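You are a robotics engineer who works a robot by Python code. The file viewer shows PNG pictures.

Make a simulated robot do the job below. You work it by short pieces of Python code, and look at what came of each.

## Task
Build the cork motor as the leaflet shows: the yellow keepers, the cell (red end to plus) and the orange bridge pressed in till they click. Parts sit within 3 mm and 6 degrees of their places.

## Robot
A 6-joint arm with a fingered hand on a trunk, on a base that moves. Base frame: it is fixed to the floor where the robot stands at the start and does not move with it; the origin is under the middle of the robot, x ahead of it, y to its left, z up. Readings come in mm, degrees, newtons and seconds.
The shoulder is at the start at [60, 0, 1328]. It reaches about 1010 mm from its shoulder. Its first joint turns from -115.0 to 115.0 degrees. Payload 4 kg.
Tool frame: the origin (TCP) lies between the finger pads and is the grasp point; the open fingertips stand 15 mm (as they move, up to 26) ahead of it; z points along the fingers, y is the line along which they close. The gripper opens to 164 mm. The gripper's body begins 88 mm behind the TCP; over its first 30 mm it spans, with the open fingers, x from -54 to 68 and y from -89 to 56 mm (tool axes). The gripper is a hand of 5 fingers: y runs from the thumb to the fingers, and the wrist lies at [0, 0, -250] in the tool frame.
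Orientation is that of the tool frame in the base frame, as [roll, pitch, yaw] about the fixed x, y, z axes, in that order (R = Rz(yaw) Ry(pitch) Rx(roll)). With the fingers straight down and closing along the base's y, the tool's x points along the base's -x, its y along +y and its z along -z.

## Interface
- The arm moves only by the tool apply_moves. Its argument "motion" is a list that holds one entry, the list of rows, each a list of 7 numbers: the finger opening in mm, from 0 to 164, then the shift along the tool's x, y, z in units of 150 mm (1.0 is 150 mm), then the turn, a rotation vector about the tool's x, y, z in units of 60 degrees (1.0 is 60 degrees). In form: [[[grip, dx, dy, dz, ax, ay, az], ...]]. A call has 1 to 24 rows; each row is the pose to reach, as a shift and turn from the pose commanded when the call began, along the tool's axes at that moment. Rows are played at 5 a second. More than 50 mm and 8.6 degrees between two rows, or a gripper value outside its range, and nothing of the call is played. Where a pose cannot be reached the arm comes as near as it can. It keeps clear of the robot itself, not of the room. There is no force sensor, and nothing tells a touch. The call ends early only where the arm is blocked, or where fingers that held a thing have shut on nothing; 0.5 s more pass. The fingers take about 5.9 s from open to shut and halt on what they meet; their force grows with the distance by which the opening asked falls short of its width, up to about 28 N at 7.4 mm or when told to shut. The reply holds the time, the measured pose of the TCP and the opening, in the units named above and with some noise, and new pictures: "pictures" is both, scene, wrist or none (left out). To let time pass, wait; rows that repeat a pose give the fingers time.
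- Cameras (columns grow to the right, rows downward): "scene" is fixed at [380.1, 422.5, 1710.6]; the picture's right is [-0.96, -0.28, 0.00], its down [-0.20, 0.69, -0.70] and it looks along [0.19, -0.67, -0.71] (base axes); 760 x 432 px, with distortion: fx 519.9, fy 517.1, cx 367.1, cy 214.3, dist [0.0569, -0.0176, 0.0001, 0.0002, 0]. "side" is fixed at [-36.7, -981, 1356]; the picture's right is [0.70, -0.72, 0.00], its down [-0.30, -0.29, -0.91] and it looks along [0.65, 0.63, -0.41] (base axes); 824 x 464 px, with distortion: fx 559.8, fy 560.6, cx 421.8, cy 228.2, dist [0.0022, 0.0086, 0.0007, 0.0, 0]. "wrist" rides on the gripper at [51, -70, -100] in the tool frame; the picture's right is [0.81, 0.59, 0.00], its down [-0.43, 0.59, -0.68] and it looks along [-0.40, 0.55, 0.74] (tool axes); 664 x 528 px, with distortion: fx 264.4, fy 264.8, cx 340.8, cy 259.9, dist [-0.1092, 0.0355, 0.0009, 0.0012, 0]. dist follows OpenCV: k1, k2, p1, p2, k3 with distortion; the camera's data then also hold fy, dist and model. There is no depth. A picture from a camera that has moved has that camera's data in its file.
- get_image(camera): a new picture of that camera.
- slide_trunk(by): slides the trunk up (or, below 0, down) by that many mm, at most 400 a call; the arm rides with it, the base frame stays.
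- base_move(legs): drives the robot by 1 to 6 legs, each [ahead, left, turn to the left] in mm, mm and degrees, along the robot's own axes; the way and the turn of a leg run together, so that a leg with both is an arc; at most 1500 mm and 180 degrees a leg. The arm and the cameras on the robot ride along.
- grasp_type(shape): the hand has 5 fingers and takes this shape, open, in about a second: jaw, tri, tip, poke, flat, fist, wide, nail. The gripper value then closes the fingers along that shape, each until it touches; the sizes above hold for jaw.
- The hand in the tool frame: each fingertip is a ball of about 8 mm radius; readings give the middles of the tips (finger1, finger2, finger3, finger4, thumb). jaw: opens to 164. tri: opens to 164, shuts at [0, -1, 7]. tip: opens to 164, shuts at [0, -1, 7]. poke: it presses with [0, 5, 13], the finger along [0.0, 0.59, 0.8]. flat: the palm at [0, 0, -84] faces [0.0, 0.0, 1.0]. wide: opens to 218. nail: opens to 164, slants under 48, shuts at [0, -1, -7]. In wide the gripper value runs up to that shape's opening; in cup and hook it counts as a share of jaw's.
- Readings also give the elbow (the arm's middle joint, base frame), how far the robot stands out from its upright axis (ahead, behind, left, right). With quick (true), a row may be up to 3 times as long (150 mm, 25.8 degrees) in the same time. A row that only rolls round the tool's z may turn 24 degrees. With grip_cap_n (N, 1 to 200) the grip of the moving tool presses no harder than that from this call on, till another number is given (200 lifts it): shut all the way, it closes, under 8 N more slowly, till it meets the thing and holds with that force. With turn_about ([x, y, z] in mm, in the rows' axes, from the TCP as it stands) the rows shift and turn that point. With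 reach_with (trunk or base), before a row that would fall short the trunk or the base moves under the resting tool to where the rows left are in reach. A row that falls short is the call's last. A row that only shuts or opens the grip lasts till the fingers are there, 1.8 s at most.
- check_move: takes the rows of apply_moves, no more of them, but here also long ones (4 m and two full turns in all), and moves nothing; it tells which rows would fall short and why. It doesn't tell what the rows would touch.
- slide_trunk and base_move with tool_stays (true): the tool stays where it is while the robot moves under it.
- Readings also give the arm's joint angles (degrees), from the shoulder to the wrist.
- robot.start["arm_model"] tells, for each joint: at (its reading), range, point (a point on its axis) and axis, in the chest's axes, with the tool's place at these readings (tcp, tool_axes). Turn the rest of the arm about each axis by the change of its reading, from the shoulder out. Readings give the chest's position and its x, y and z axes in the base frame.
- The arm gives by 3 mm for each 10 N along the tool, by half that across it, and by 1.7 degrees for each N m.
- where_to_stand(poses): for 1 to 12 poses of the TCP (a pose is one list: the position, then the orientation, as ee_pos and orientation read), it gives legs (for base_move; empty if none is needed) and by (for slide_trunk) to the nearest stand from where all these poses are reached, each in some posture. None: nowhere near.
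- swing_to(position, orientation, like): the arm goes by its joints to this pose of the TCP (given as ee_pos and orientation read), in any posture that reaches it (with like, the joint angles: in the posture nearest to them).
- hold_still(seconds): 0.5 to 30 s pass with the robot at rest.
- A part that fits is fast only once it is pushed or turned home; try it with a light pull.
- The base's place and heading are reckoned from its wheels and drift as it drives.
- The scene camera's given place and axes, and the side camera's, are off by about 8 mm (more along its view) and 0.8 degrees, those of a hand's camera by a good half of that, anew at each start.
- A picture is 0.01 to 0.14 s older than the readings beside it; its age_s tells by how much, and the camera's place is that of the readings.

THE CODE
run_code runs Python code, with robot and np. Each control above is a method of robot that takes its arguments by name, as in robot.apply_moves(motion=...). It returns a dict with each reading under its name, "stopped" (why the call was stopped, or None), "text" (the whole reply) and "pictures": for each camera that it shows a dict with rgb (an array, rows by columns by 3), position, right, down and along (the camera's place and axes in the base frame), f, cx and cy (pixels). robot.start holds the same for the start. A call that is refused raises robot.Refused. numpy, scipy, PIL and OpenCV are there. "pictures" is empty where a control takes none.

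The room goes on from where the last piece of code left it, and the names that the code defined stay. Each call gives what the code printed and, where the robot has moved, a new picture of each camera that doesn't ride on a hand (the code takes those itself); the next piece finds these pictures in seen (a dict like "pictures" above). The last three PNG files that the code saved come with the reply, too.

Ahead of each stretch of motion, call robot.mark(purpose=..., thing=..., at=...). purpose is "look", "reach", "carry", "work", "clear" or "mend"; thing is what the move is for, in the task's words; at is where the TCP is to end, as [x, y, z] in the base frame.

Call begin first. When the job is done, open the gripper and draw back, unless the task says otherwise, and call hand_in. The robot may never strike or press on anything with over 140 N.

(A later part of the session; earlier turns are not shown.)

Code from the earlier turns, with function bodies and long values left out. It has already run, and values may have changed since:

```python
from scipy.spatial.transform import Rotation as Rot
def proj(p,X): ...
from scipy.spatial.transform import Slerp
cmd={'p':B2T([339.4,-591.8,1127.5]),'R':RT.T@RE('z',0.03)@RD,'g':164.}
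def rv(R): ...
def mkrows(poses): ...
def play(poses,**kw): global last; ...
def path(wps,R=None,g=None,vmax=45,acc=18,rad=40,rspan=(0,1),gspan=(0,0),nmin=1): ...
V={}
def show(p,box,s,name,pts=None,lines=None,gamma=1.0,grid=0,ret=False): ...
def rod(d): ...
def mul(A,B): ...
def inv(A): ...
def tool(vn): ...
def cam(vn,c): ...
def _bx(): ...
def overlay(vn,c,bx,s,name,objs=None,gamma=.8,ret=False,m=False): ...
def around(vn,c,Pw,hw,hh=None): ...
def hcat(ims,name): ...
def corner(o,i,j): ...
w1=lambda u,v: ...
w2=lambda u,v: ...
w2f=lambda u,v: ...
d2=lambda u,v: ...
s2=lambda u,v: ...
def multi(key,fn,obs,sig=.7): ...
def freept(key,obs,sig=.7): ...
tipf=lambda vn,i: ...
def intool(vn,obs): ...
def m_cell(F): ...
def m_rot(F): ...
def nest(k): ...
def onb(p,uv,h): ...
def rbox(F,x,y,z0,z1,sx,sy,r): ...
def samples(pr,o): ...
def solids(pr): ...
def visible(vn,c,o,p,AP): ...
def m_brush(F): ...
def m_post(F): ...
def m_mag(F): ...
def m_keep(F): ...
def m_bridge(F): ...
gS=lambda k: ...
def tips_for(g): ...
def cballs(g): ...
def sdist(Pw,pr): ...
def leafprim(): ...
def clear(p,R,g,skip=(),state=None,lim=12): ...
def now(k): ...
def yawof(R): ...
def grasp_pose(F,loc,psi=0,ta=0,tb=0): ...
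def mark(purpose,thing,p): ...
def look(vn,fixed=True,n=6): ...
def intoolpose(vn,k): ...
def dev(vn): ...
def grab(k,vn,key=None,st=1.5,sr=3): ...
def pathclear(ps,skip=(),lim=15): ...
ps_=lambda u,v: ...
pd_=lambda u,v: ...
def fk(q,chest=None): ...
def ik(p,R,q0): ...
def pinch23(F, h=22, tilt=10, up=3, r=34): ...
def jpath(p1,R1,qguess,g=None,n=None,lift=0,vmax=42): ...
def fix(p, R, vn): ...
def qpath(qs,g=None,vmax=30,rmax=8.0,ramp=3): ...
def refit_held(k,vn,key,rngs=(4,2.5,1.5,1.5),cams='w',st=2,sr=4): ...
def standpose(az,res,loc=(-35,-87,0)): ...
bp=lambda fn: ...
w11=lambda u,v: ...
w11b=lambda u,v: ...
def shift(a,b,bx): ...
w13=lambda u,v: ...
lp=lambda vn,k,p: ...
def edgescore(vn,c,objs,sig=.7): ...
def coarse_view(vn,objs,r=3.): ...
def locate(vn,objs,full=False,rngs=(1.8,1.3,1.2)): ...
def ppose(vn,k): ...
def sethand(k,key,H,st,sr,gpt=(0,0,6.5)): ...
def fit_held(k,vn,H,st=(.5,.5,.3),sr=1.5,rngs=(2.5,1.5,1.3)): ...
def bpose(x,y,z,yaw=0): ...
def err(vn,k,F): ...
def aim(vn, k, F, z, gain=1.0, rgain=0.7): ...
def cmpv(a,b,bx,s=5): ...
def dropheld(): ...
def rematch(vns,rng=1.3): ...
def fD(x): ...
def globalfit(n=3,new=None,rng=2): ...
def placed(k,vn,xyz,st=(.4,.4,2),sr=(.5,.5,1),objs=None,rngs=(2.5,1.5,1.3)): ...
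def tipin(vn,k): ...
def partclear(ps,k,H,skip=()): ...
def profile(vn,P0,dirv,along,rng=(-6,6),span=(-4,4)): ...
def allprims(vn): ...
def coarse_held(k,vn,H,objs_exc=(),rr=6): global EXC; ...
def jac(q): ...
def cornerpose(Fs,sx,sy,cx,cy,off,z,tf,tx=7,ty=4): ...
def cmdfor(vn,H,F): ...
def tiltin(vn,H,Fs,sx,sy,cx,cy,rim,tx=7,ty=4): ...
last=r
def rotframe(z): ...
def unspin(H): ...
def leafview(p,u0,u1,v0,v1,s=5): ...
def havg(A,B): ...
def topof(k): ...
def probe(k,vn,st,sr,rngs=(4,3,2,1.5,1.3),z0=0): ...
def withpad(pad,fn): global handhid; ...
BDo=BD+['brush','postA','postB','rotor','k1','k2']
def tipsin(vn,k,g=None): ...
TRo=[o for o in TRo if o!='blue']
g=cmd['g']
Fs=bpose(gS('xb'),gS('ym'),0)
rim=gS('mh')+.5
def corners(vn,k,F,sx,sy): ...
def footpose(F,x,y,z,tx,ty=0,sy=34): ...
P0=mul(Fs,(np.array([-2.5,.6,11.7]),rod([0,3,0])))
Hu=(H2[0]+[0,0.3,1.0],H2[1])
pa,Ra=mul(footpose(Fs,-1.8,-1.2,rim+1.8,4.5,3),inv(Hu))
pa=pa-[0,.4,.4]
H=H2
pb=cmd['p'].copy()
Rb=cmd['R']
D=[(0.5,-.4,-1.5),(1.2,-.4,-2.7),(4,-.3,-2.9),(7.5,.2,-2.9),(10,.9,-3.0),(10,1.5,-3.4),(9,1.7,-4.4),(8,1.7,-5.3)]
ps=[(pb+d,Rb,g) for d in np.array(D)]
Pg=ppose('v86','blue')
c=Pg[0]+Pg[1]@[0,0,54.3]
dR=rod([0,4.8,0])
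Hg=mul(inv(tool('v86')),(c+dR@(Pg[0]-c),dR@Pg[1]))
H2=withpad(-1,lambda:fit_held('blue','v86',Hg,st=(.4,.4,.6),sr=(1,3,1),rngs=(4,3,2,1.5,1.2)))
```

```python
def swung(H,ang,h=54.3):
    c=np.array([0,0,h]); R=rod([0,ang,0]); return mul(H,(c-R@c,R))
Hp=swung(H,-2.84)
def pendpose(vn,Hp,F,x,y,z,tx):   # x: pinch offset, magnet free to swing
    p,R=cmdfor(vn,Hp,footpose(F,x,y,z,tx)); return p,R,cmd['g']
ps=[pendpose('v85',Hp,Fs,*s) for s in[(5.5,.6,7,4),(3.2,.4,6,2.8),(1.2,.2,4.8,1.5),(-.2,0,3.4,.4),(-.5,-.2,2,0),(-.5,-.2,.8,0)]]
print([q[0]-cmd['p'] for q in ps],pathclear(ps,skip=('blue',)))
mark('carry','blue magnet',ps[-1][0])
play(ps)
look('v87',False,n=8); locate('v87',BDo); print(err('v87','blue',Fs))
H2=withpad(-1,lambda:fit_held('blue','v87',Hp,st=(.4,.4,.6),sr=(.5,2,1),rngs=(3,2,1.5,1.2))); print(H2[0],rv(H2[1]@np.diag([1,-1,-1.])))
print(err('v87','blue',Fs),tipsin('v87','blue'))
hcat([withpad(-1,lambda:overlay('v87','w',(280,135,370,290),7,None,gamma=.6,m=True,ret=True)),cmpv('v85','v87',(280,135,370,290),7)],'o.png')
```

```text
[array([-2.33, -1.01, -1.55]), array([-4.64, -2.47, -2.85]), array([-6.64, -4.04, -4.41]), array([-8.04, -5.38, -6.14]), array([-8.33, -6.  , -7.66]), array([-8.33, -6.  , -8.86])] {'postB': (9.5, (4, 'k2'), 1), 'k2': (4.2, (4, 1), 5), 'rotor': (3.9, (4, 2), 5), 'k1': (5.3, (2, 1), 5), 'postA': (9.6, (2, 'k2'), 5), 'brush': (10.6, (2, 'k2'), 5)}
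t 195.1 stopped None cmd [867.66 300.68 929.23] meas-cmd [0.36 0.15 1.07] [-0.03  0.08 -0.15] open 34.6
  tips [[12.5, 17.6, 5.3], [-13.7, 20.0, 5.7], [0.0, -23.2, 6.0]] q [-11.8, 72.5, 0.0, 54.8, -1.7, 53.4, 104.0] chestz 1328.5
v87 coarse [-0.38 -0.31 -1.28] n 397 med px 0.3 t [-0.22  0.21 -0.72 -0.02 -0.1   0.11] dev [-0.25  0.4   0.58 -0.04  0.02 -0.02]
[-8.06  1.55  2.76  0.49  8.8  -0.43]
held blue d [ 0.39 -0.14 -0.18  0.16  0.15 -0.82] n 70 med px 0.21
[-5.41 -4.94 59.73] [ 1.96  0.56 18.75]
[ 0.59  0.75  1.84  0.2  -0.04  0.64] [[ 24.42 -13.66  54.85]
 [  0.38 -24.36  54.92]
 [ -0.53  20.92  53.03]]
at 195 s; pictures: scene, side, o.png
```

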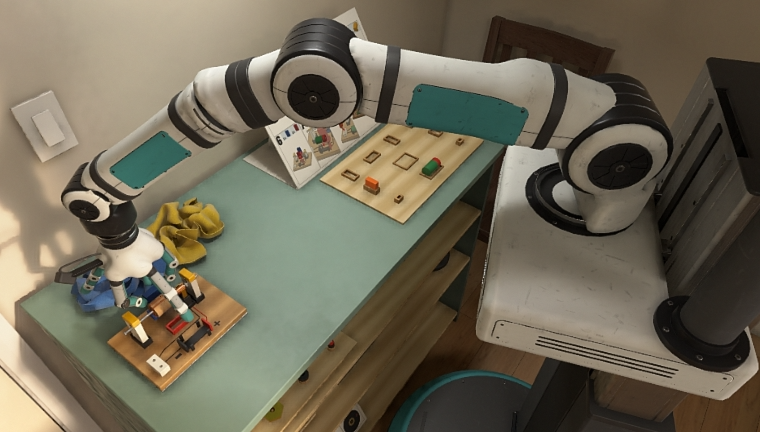

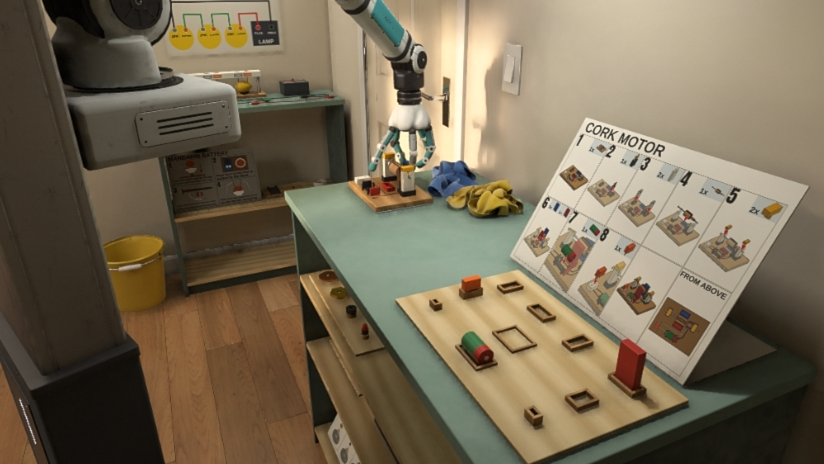

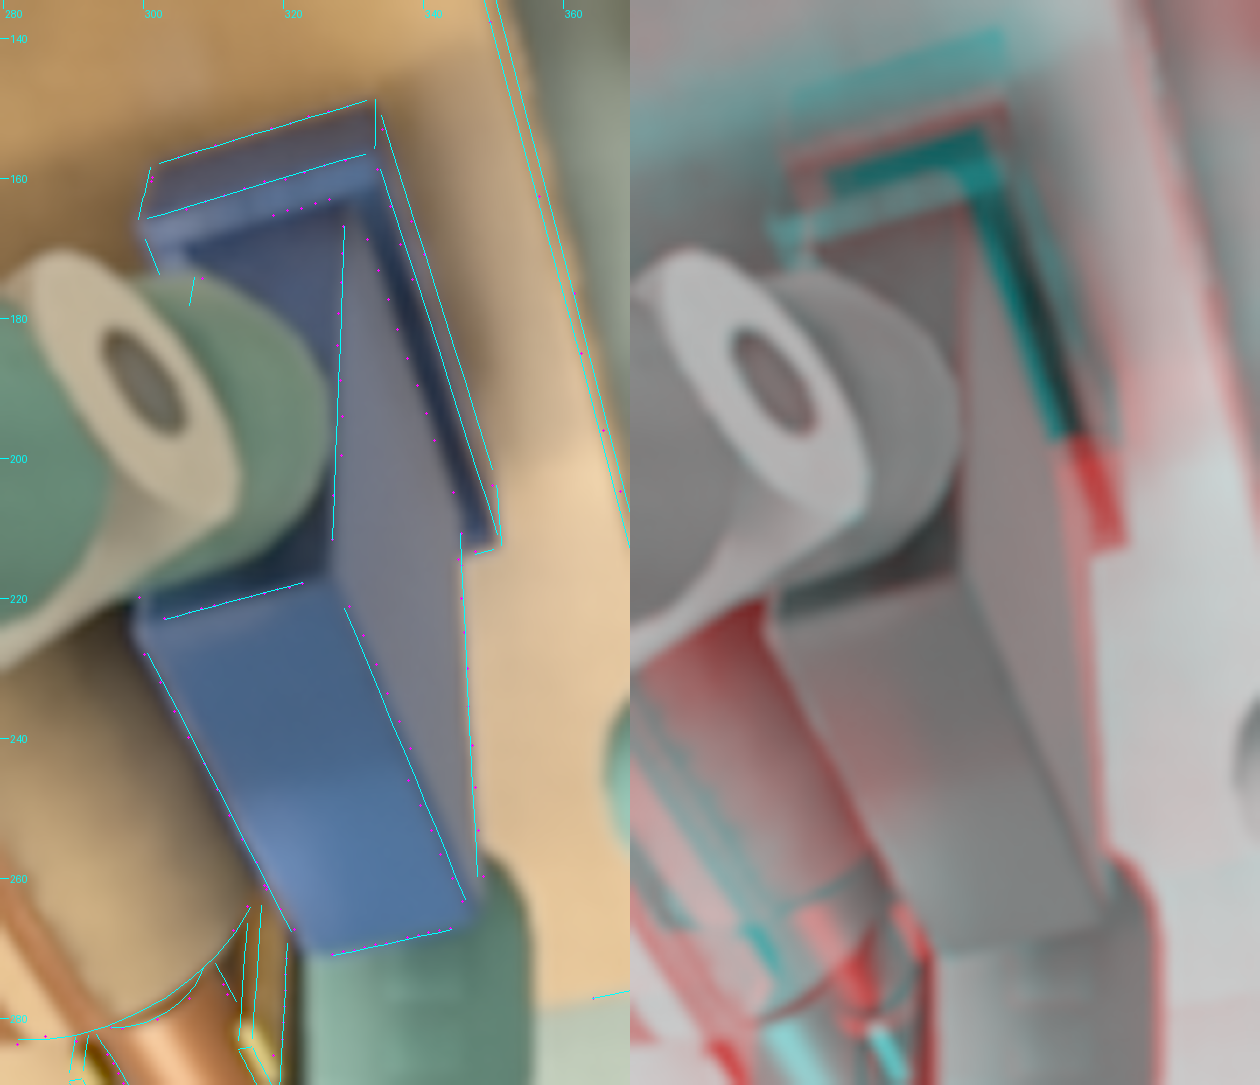

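```python
pd=cmd['p']+[-.1,-.3,-1.0]; Rd=cmd['R']
play([(pd,Rd,g)])
mark('clear','blue magnet',pd)
play([(pd,Rd,41)],grip_cap_n=4)
withpad(-1,lambda:placed('blue','v88',(gS('xb'),gS('ym'),0),objs=BDo))
print(tipsin('v88','blue'))
hcat([withpad(-1,lambda:overlay('v88','w',(200,110,400,330),4,None,gamma=.6,ret=True))],'o.png')
BDo=BDo+['blue']
gp,gR=grasp_pose(now('red'),[-7.7,0,56.5],18,0,-10)
print(gp, rv(gR@cmd['R'].T), [ (j['range']) for j in robot.start['arm_model']['joints']] if 'joints' in robot.start['arm_model'] else robot.start['arm_model'])
```

```text
t 195.4 stopped None cmd [867.56 300.38 928.23] meas-cmd [0.49 0.35 2.07] [-0.03  0.08 -0.15] open 34.6
  tips [[12.5, 17.6, 5.3], [-13.7, 20.0, 5.7], [0.0, -23.2, 6.0]] q [-11.8, 72.5, 0.0, 54.8, -1.7, 53.5, 104.0] chestz 1328.4
t 196.7 stopped None cmd [867.56 300.38 928.23] meas-cmd [ 1.07 -0.07  0.17] [-0.03  0.08 -0.15] open 40.3
  tips [[14.3, 19.2, 6.1], [-15.7, 23.0, 6.2], [0.1, -27.6, 7.4]] q [-11.7, 72.6, 0.0, 54.8, -1.8, 53.4, 103.9] chestz 1326.6
v88 coarse [-0.35 -0.12  0.2 ] n 431 med px 0.34 t [-0.44  0.24  0.16 -0.1  -0.09  0.2 ] dev [-0.41 -0.09  0.31 -0.2   0.03  0.06]
Bblue x=52.97(0.15) y=1.38(0.34) z=2.00(0.29) rx=-0.80(0.23) ry=0.22(0.16) rz=0.99(0.17)
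[[ 26.33 -16.28  52.54]
 [ -0.92 -29.39  52.71]
 [ -1.97  23.58  50.42]]
[ 801.96 -512.91  921.6 ] [-15.48   2.6  176.75] {'at': [77.07, 18.27, 0.0, 119.48, -0.01, 42.26, -167.06], 'range': [[-112.0, 112.0], [-18.0, 155.0], [0.0, 0.0], [2.0, 147.0], [-164.0, 164.0], [-81.0, 81.0], [-172.0, 172.0]], 'point': [[60.0, 0.9, -99.7], [60.0, 1.0, 0.3], [67.4, -31.3, 100.8], [93.0, -142.6, 323.2], [118.9, -255.6, 253.7], [160.3, -435.9, 50.4], [160.3, -435.9, -19.6]], 'axis': [[0.0, -0.0007, -1.0], [0.9746, 0.2238, -0.0001], [0.0, 0.0, 0.0], [0.9746, 0.2238, -0.0001], [0.1505, -0.6559, -0.7397], [0.9746, 0.2239, -0.0002], [-0.0001, -0.0007, -1.0]], 'slides': [False, False, False, False, False, False, False], 'tcp': [160.3, -436.0, -199.6], 'tool_axes': [[-1.0, 0.0, 0.0001], [0.0, 1.0, -0.0007], [-0.0001, -0.0007, -1.0]]}
at 197 s; pictures: scene, side, o.png
```

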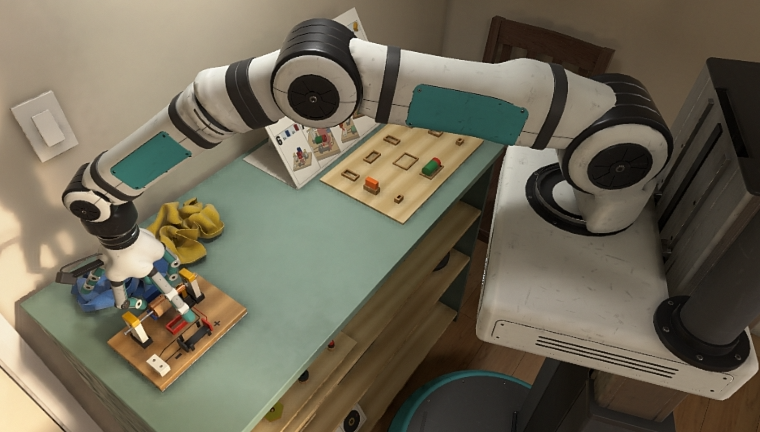

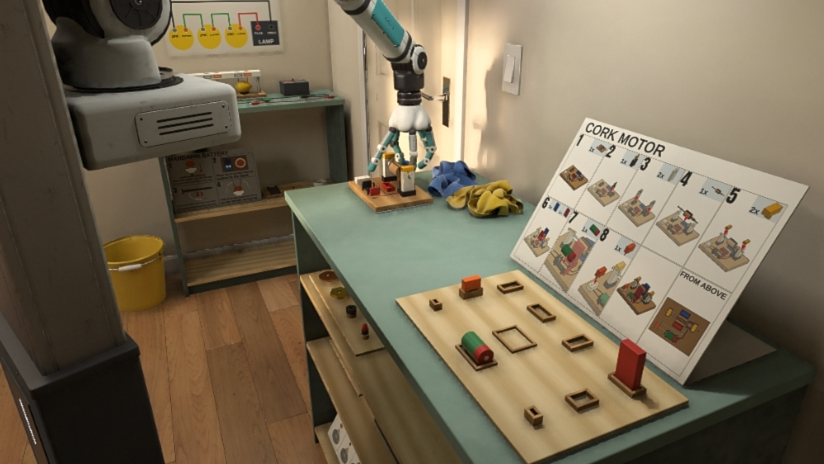

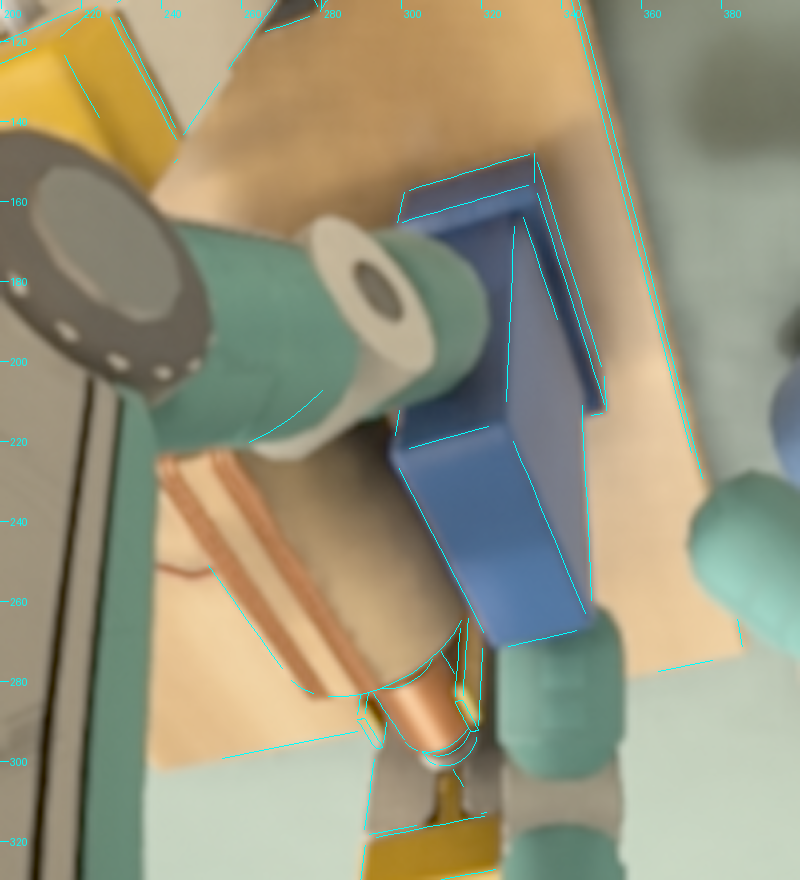

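```python
ims=[]
for vn in ('v77','v72','v81'):
    p=cam(vn,'w'); L=[]
    for z,col in((0,(0,255,255)),(2,(255,0,255))):
        F=bpose(gS('xb'),gS('ym'),z); Q=np.array([F[0]+F[1]@[a*7.42,b*17.42,0] for a,b in((1,1),(1,-1),(-1,-1),(-1,1))]); L.append((proj(p,Q),col))
    ims.append(show(p,around(vn,'w',F[0]+[0,0,5],25,32),10,None,lines=L,gamma=.6,ret=True))
hcat(ims,'o.png')
def rotrows(ps,R0,R1,i0,i1):
    sl=Slerp([0,1],Rot.from_matrix([R0,R1])); n=len(ps); w=np.zeros(n); w[i0:i1]=1; w[i0]=w[i1-1]=.6; u=np.cumsum(w)/w.sum()
    return [(q[0],sl(min(1,x)).as_matrix(),q[2]) for q,x in zip(ps,u)]
sv=dict(cmd); pl=cmd['p'].copy()
pre=[(pl+[0,.7,3],Rd,41),(pl+[0,1,11],Rd,41),(pl+[0,1,24],Rd,41),(pl+[0,1,38],Rd,46),(pl+[0,1,46],Rd,50)]
print(pathclear(pre))
cmd.update(p=pre[-1][0],g=50)
ps=path([gp+[0,0,70],gp+[0,0,30]],Rd,50,vmax=46,acc=9,rad=[(90,40)],nmin=24); ps=rotrows(ps,Rd,gR,0,23)
print(len(ps),pathclear(ps,lim=25)); cmd.update(sv)
print(max(np.linalg.norm(rv(a[1]@b[1].T)) for a,b in zip(ps[1:],ps[:-1])))
print(robot.check_move(motion=[mkrows(pre[-1:]+ps[1::2]+[(gp,gR,50)])])['text'][:300])
```

```text
{'brush': (9.7, (2, 2), 0), 'postA': (7.3, (2, 'k2'), 0), 'postB': (6.2, (4, 'k2'), 0), 'blue': (-0.2, (4, 2), 0), 'k1': (2.5, (2, 'k2'), 0), 'k2': (1.1, (4, 1), 0), 'rotor': (3.6, (4, 2), 0)}
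24 {'blue': (24.4, (4, 2), 1), 'k1': (17.0, (4, 2), 3), 'red': (20.1, (4, 2), 23)}
7.9930597666837215
every row is in reach
fingertips at the last pose, as now bent (base frame): [[468.0, -786.0, 910.0], [563.0, -737.0, 911.0], [594.0, -736.0, 915.0], [673.0, -797.0, 941.0], [575.0, -786.0, 915.0]]
at 197 s; pictures: scene, side, o.png
```

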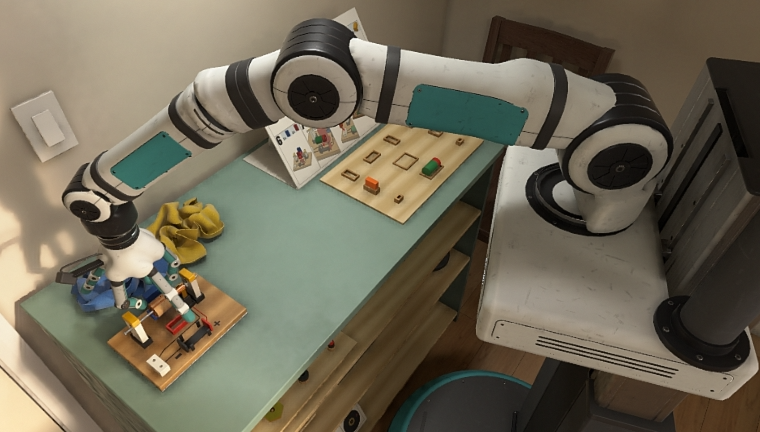

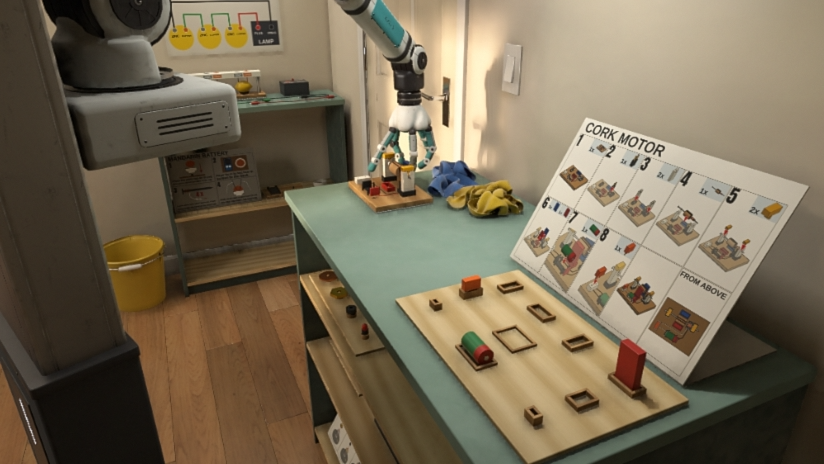

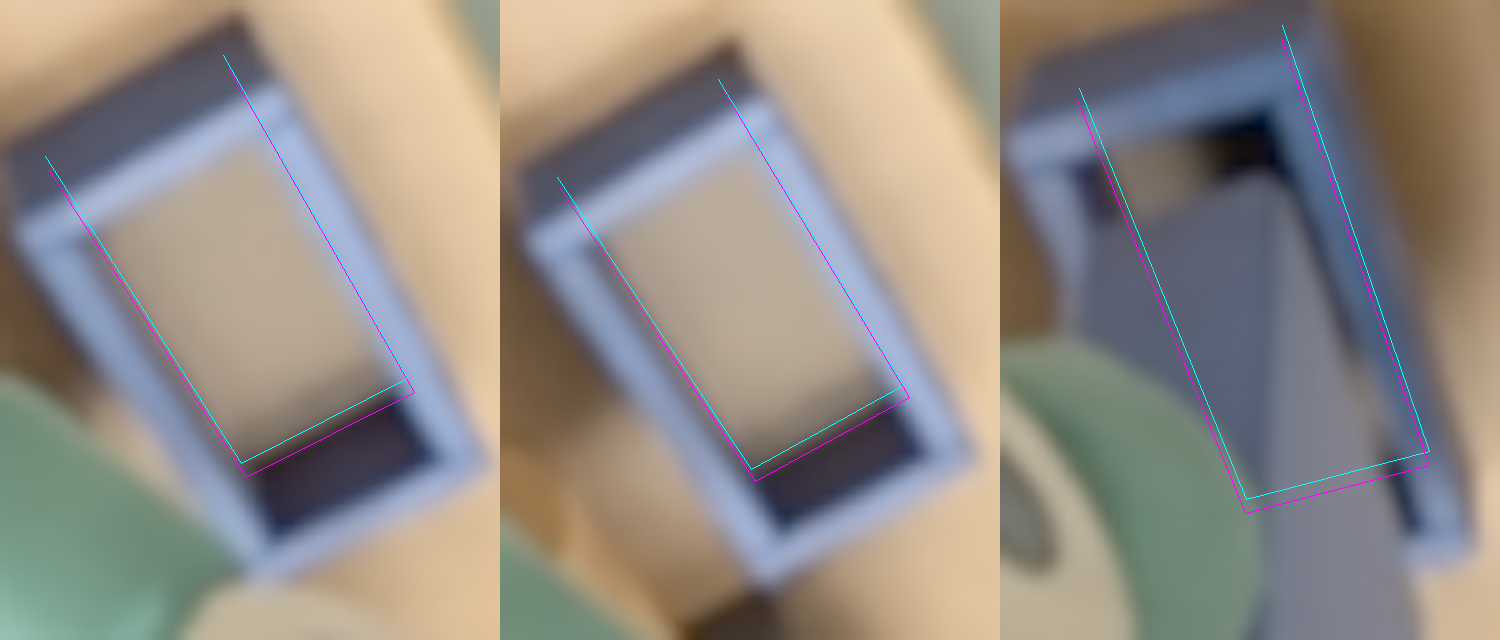

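```python
mark('clear','blue magnet',pre[-1][0])
play(pre)
look('v89',False)
mark('reach','red magnet',gp)
play(ps)
look('v90'); locate('v89',BDo); locate('v90',TRo)
print(tipsin('v90','red',35))
overlay('v89','w',(150,80,450,330),4,'o.png',gamma=.6)
overlay('v90','w',(100,60,560,400),2.5,'o2.png',gamma=.6) if False else overlay('v90','w',(60,60,560,400),2,'o2.png',gamma=.6)
```

```text
t 198.1 stopped None cmd [867.56 301.38 974.23] meas-cmd [2.12 1.02 1.07] [-0.03  0.08 -0.15] open 49.7
  tips [[19.0, 27.0, 7.2], [-18.3, 26.6, 7.7], [0.2, -32.8, 7.4]] q [-11.9, 67.6, 0.0, 57.4, -1.7, 55.8, 104.0] chestz 1326.6
t 204.0 stopped None cmd [ 801.96 -512.91  951.6 ] meas-cmd [ 0.32  2.23 -0.7 ] [ 0.23 -0.03  0.14] open 50.2
  tips [[20.1, 26.9, 6.3], [-18.3, 26.6, 7.7], [0.2, -32.8, 7.4]] q [63.4, 64.1, 0.0, 69.0, 10.7, 40.0, -157.7] chestz 1325.9
v89 coarse [ 0.06  0.2  -0.21] n 489 med px 0.29 t [ 0.27  1.02 -0.47 -0.09 -0.06  0.28] dev [ 0.63  1.72  0.45 -0.21  0.01  0.14]
v90 coarse [-0.44 -0.98  0.61] n 338 med px 0.28 t [ 0.05 -1.32  0.21  0.19  0.15  0.1 ] dev [ 0.2   1.15 -0.79  0.43  0.17  0.2 ]
[[-27.9   16.14  82.33]
 [  0.17  25.45  87.24]
 [  0.33 -23.05  86.84]]
at 204 s; pictures: scene, side, o.png, o2.png
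```

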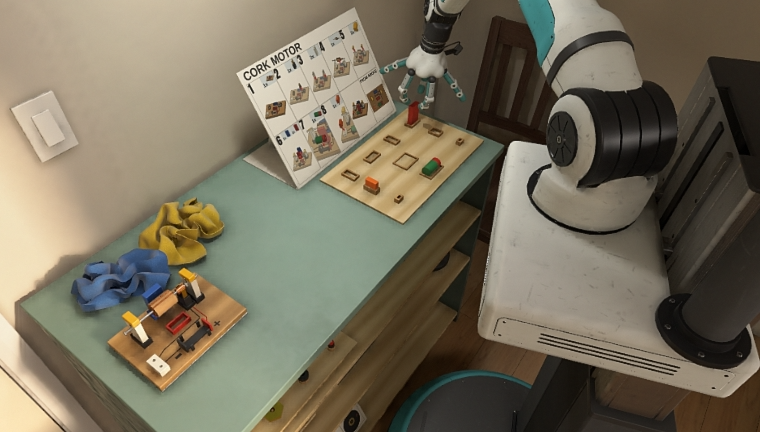

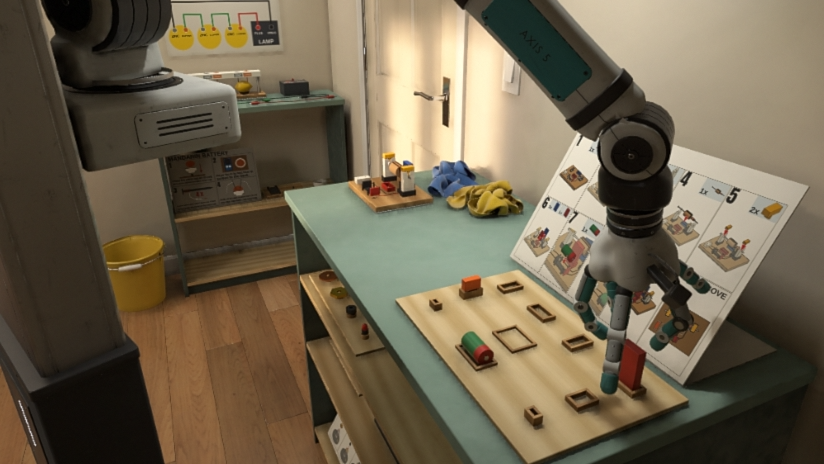

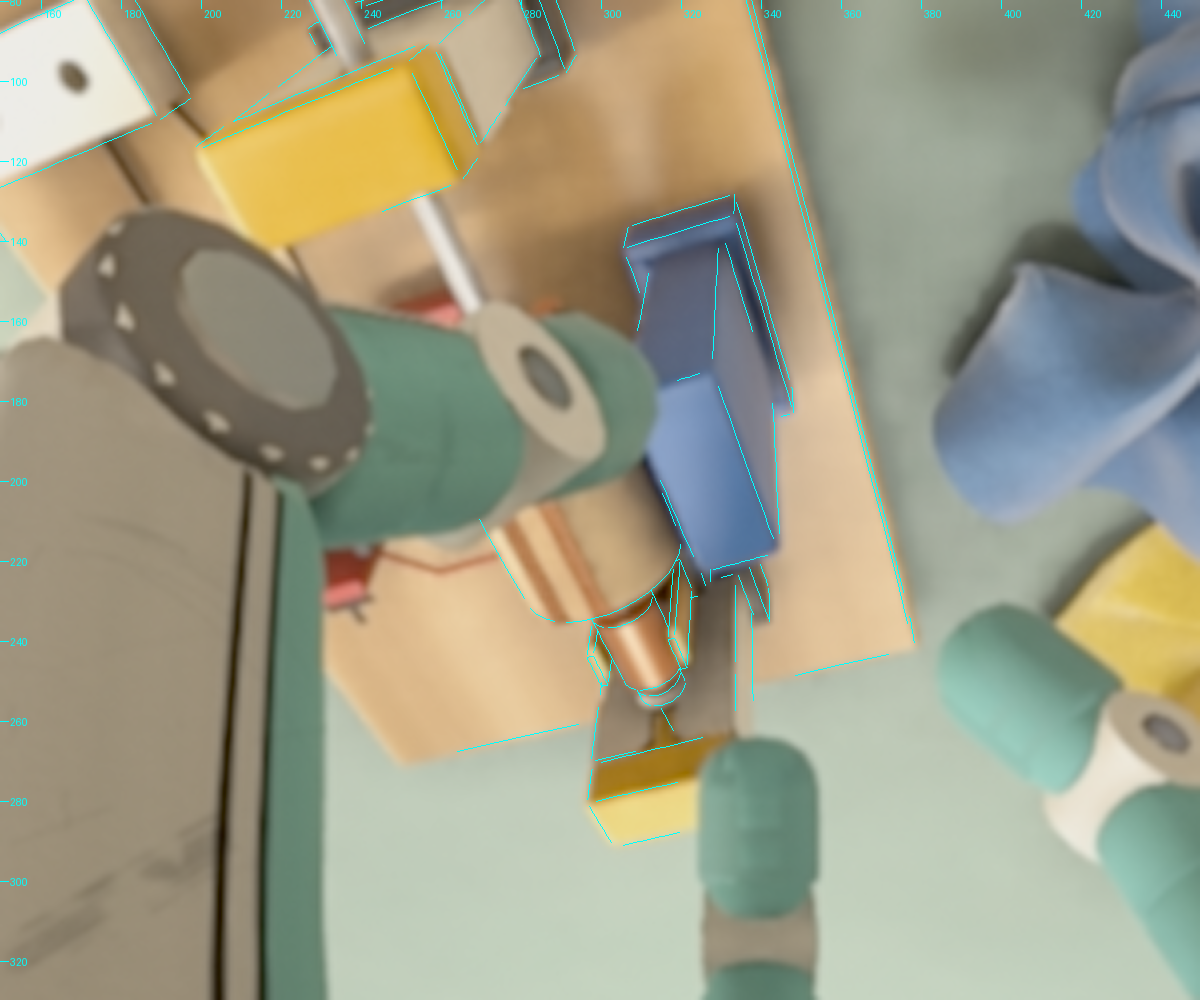

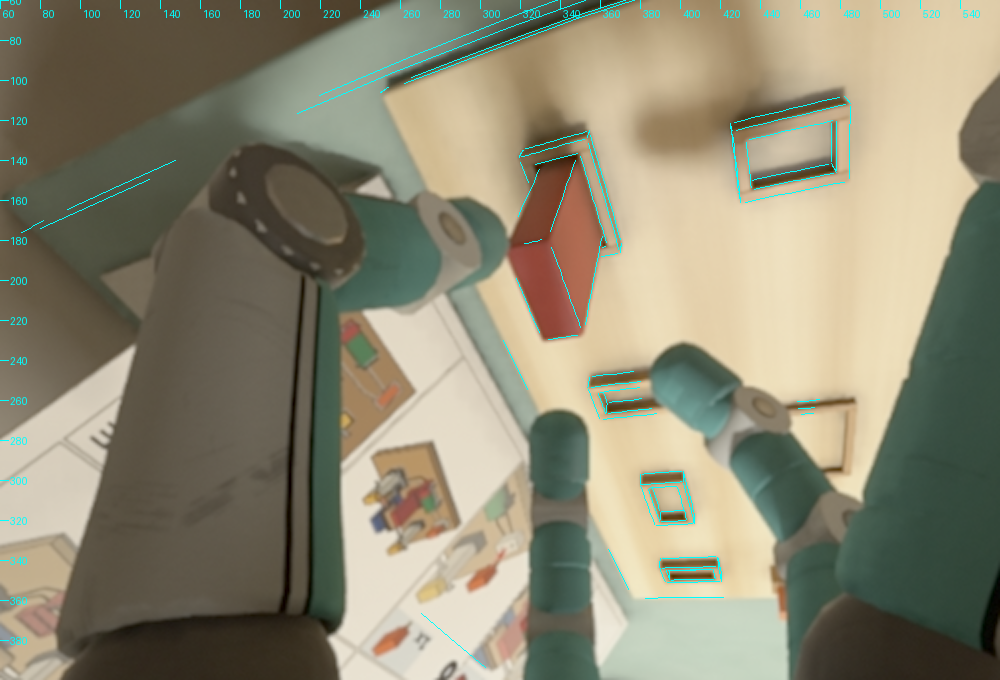

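```python
R=cmd['R']; p1=cmd['p']+np.array([0.2,-.9,-30.3])
print(clear(p1,R,48,skip=('red',),lim=20))
ps=[(p1+[0,0,z],R,gg) for z,gg in((25,50),(15,50),(6,50),(1.5,46),(0,43))]+[(p1,R,31.5),(p1,R,31.5)]
play(ps,grip_cap_n=4)
TRo=[o for o in TRo if o!='red']
look('v91',False); locate('v91',TRo)
print(tipsin('v91','red'))
Hn=intoolpose('v91','red'); print(Hn[0],rv(Hn[1]@np.diag([-1,1,-1.])))
Hf=withpad(-1,lambda:fit_held('red','v91',Hn,st=(.7,.7,.3))); print(Hf[0],rv(Hf[1]@np.diag([-1,1,-1.]))); print(tipsin('v91','red'))
withpad(-1,lambda:overlay('v91','w',(260,130,400,290),6,'o.png',gamma=.6,m=True))
```

```text
[('leaf', 11.8, (3, 2))]
t 206.5 stopped None cmd [ 802.16 -513.81  921.3 ] meas-cmd [-0.78  1.52 -1.  ] [0.2  0.07 0.14] open 36.2
  tips [[12.4, 17.8, 5.1], [-13.5, 20.2, 6.3], [1.0, -24.0, 5.8]] q [63.4, 68.1, 0.0, 66.4, 11.0, 38.7, -158.2] chestz 1325.9
v91 coarse [ 0.21 -0.51 -0.38] n 278 med px 0.21 t [ 0.23 -0.37 -0.62 -0.07 -0.09  0.12] dev [ 0.27  1.19 -1.54  0.29 -0.02  0.24]
[[-24.66  13.37  53.62]
 [ -0.96  23.74  56.63]
 [ -0.98 -22.78  56.82]]
[ 2.42  0.05 62.09] [-1.21  9.93 18.16]
held red d [ 0.47  0.61 -0.49 -0.28 -1.13 -0.01] n 72 med px 0.23
[ 1.79  0.94 61.64] [-1.66  8.85 18.12]
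[[-23.96  12.95  53.4 ]
 [ -0.2   23.31  55.89]
 [ -0.3  -23.21  56.58]]
at 206 s; pictures: scene, side, o.png
```

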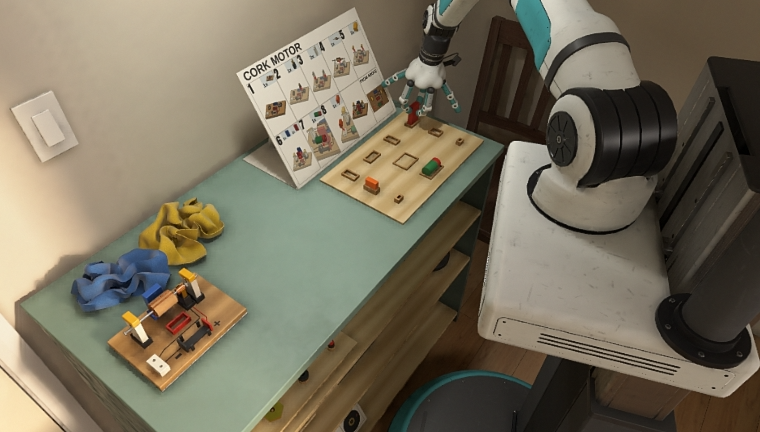

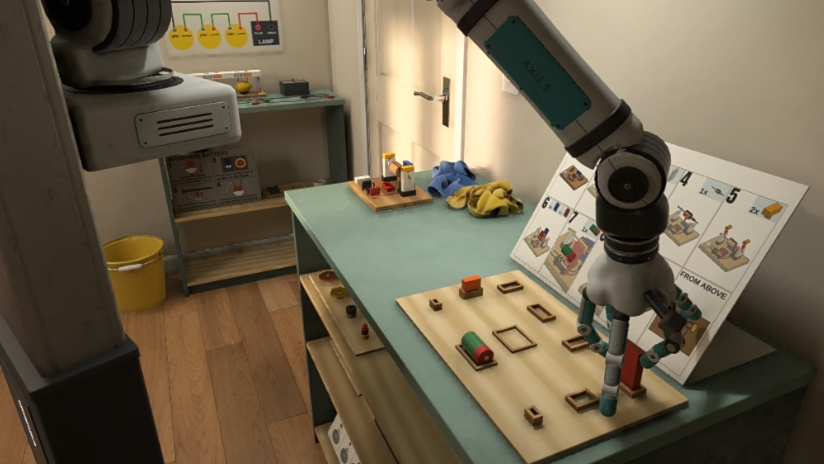

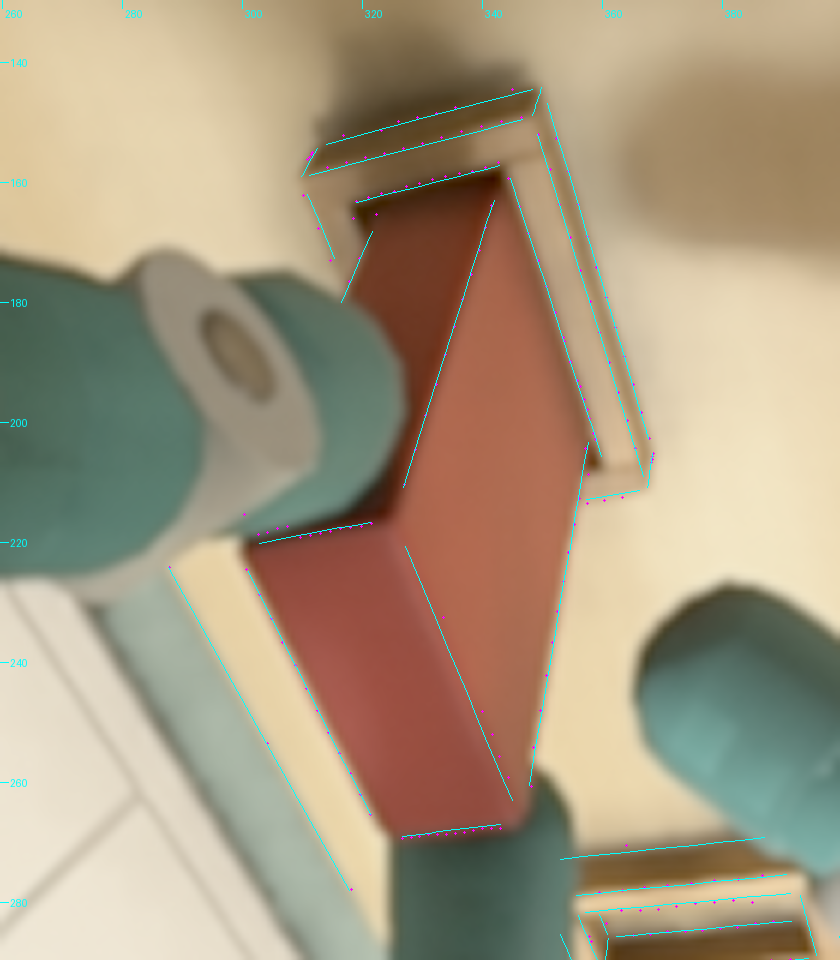

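```python
p0=cmd['p'].copy(); R0=cmd['R']; g=cmd['g']
Fs=bpose(gS('xr'),gS('ym'),0)
mark('carry','red magnet',mul(Fs,inv(Hf))[0])
play([(p0+[0,0,z],R0,g) for z in (2,6,12,19,24)])
look('v92',False); locate('v92',TRo)
H=withpad(-1,lambda:fit_held('red','v92',Hn,st=(.6,.6,.2),sr=1,rngs=(2.5,1.5,1.3))); print(H[0],rv(H[1]@np.diag([-1,1,-1.]))); print(tipsin('v92','red'),rv(ppose('v92','red')[1]))
tp,tR=mul(footpose(Fs,1.0,1.2,rim+6,-4.5,-2.2),inv(H)); print(tp)
ps=path([cmd['p']+[0,0,35],tp+[-20,-90,32],tp+[-3,0,22],tp],tR,g,vmax=47,acc=8,rad=[(25,60),(80,40),(40,15)],rspan=(.4,.85))
pc=pathclear(ps,skip=('red',)); qc=partclear(ps,'red',H); print(len(ps),pc,qc); ck=robot.check_move(motion=[mkrows(ps[:24])])['text']; print(ck[:30])
hcat([withpad(-1,lambda:overlay('v92','w',(270,130,380,290),5,None,gamma=.6,m=True,ret=True)),cmpv('v91','v92',(270,130,380,290),5)],'o.png')
if min(v[0] for v in list(pc.values())+list(qc.values()))>4 and len(ps)<=24 and abs(H[0][2]-Hn[0][2])<1 and ck.startswith('every') and last['opening']>33:
    play(ps)
    look('v93',False,n=8); locate('v93',BDo)
    H2=withpad(-1,lambda:fit_held('red','v93',H,st=(.5,.5,.2),sr=(1,2,1),rngs=(3,2,1.5))); print(H2[0],rv(H2[1]@np.diag([-1,1,-1.])))
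    print(err('v93','red',Fs)); print(corners('v93','red',Fs,14,34))
    hcat([withpad(-1,lambda:overlay('v93','w',(280,130,390,290),6,None,gamma=.6,m=True,ret=True)),cmpv('v92','v93',(280,130,390,290),6)],'o2.png')
```

```text
t 207.9 stopped None cmd [ 802.16 -513.81  945.3 ] meas-cmd [-0.67  0.06 -0.7 ] [0.2  0.07 0.14] open 35.8
  tips [[12.4, 17.8, 5.1], [-13.5, 20.2, 6.3], [1.0, -24.0, 5.8]] q [63.5, 65.0, 0.0, 68.2, 10.7, 39.9, -157.8] chestz 1325.9
v92 coarse [ 1.16 -0.18  0.4 ] n 269 med px 0.2 t [ 1.06  0.1  -0.44  0.03 -0.17  0.15] dev [-0.3   0.61 -0.63  0.33 -0.05  0.24]
held red d [ 0.67  0.35 -0.16  1.82 -0.88  0.07] n 98 med px 0.2
[ 2.24 -1.37 61.93] [ 0.45  8.76 18.37]
[[-24.    13.19  54.32]
 [ -0.29  23.62  57.  ]
 [ -0.06 -22.89  56.04]] [-1.45 -1.49 -1.59]
[796.68 297.91 948.18]
24 {'k1': (10.2, (4, 'k2'), 23), 'rotor': (13.7, (4, 2), 23)} {'postA': (14.5, 20), 'k1': (15.0, 20), 'rotor': (5.2, 23), 'brush': (15.0, 21), 'sred': (6.5, 23), 'sB': (16.4, 23), 'board': (17.7, 23)}
every row is in reach
fingerti
t 213.9 stopped None cmd [796.68 297.91 948.18] meas-cmd [-0.15 -0.9   0.22] [-0.09  0.18 -0.07] open 32.6
  tips [[12.3, 16.2, 5.4], [-15.1, 19.1, 7.8], [1.0, -24.0, 5.8]] q [-14.8, 54.3, 0.0, 90.4, -2.6, 22.6, -70.6] chestz 1327.3
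v93 coarse [-0.59  0.   -0.32] n 662 med px 0.33 t [-0.49  0.25 -0.53 -0.09  0.01  0.06] dev [-0.29 -0.47  0.14 -0.1   0.13  0.05]
held red d [-0.06 -0.95  0.01 -1.26  1.22 -0.11] n 97 med px 0.22
[ 3.35 -1.1  61.89] [-0.59 10.17 18.16]
[-0.59  0.49 19.17  5.18 -0.53  0.41]
[[-0.72  0.47 20.77]
 [-0.71  0.38 20.63]
 [-0.46  0.61 17.7 ]
 [-0.46  0.52 17.57]]
at 214 s; pictures: scene, side, o.png, o2.png
```

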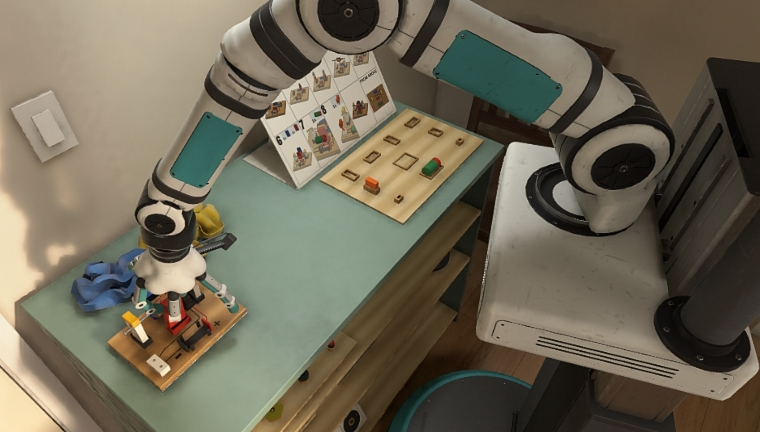

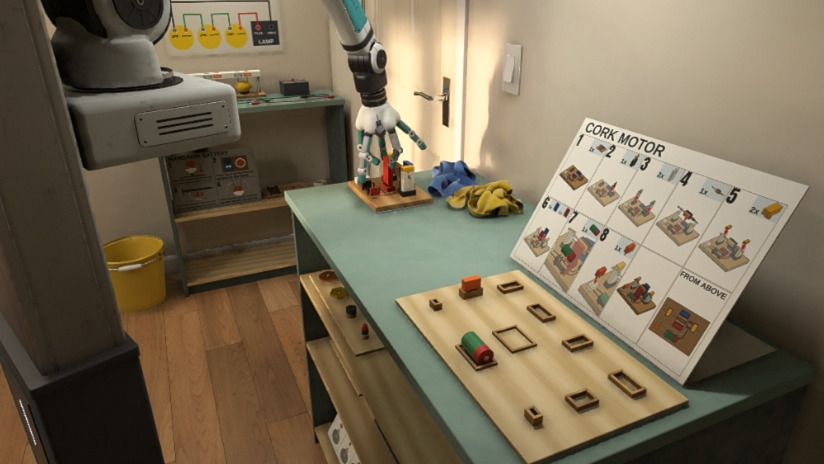

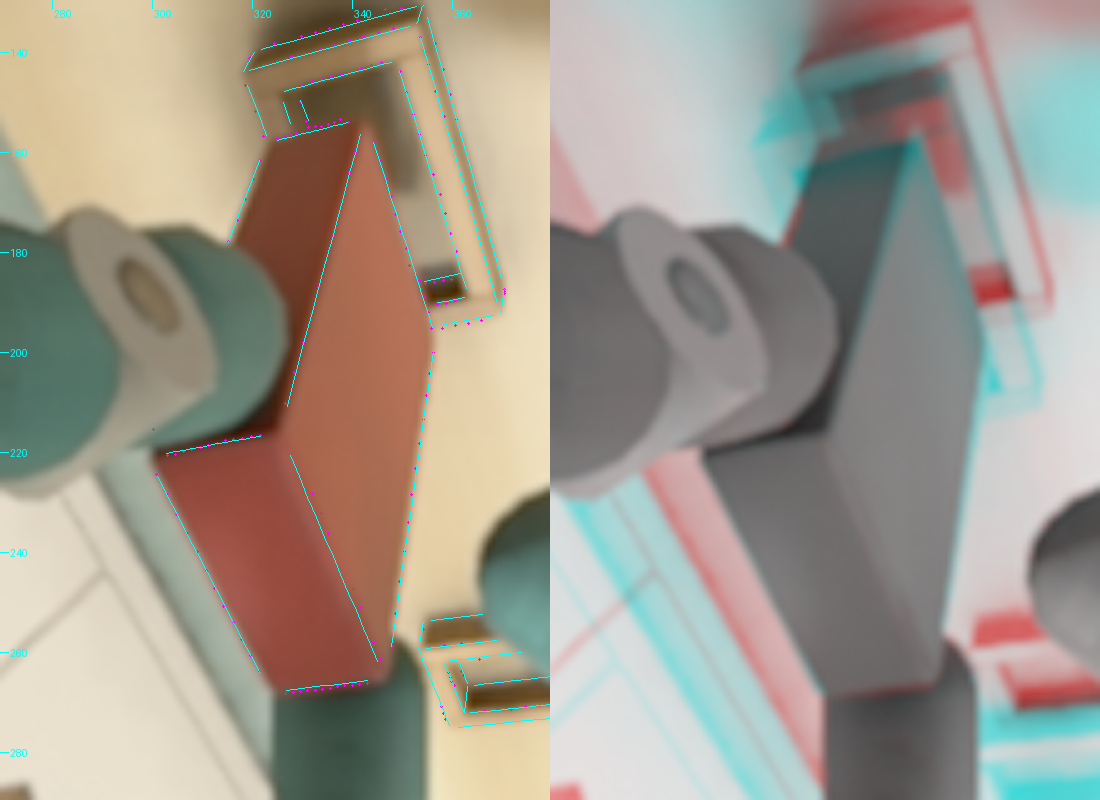

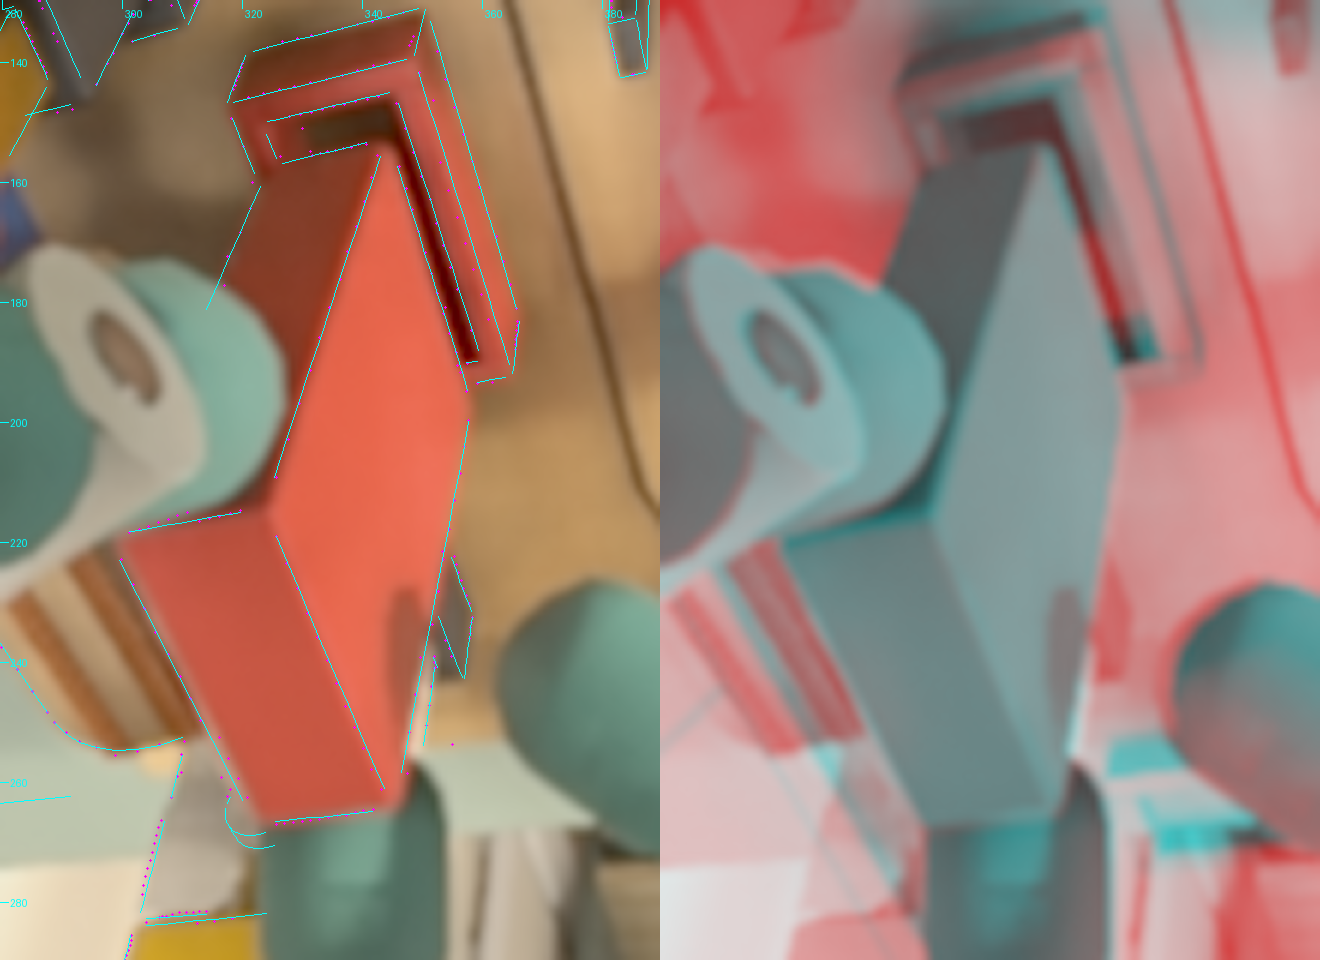

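```python
H=H2; pb=cmd['p'].copy(); Rb=cmd['R']
D=[(1.5,.5,-2.5),(2.6,.8,-5),(2.6,.8,-6.3),(2.1,.8,-6.8),(-.5,.7,-6.8),(-4.5,.3,-6.8),(-8,-.3,-6.9),(-9,-1.0,-7.3),(-8.3,-1.3,-8.3),(-7,-1.3,-9.3)]
ps=[(pb+d,Rb,g) for d in np.array(D)]; print(pathclear(ps,skip=('red',)))
play(ps)
look('v94',False,n=8); locate('v94',BDo)
H2=withpad(-1,lambda:fit_held('red','v94',swung(H,-7,56.5),st=(.4,.4,.4),sr=(.7,3,1),rngs=(4,3,2,1.5,1.2))); print(H2[0],rv(H2[1]@np.diag([-1,1,-1.])))
print(err('v94','red',Fs),tipsin('v94','red')); print(corners('v94','red',Fs,14,34))
hcat([withpad(-1,lambda:overlay('v94','w',(280,135,370,290),7,None,gamma=.6,m=True,ret=True)),show(V['v94']['w'],(280,135,370,290),7,None,gamma=.6,ret=True)],'o.png')
```

```text
{'k1': (6.2, (4, 'k2'), 2), 'rotor': (7.7, (4, 2), 2), 'postA': (13.8, (4, 'k2'), 3), 'brush': (14.3, (4, 2), 2)}
t 216.2 stopped None cmd [789.68 296.61 938.88] meas-cmd [-0.11  0.51  1.62] [-0.09  0.18 -0.07] open 33.3
  tips [[12.3, 16.2, 5.4], [-14.5, 20.5, 6.4], [1.0, -24.0, 5.8]] q [-15.1, 54.7, 0.0, 91.5, -3.0, 21.2, -69.8] chestz 1327.4
v94 coarse [-0.56  0.19 -0.08] n 634 med px 0.3 t [-0.77 -0.01  0.09  0.1  -0.11  0.06] dev [-1.01 -0.03  1.55  0.08 -0.   -0.02]
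held red d [-0.08  0.34 -0.43 -1.43 -1.25 -1.19] n 88 med px 0.26
[-4.52 -1.43 62.24] [-1.06  2.21 16.91]
[-0.69  1.85 12.65  6.96 -8.49  1.36] [[-23.51  12.68  55.77]
 [  0.9   24.58  55.62]
 [ -1.02 -22.49  56.73]]
[[-1.33  1.82 15.72]
 [-1.17  1.62 13.63]
 [-0.22  2.08 11.67]
 [-0.06  1.88  9.59]]
at 216 s; pictures: scene, side, o.png
```

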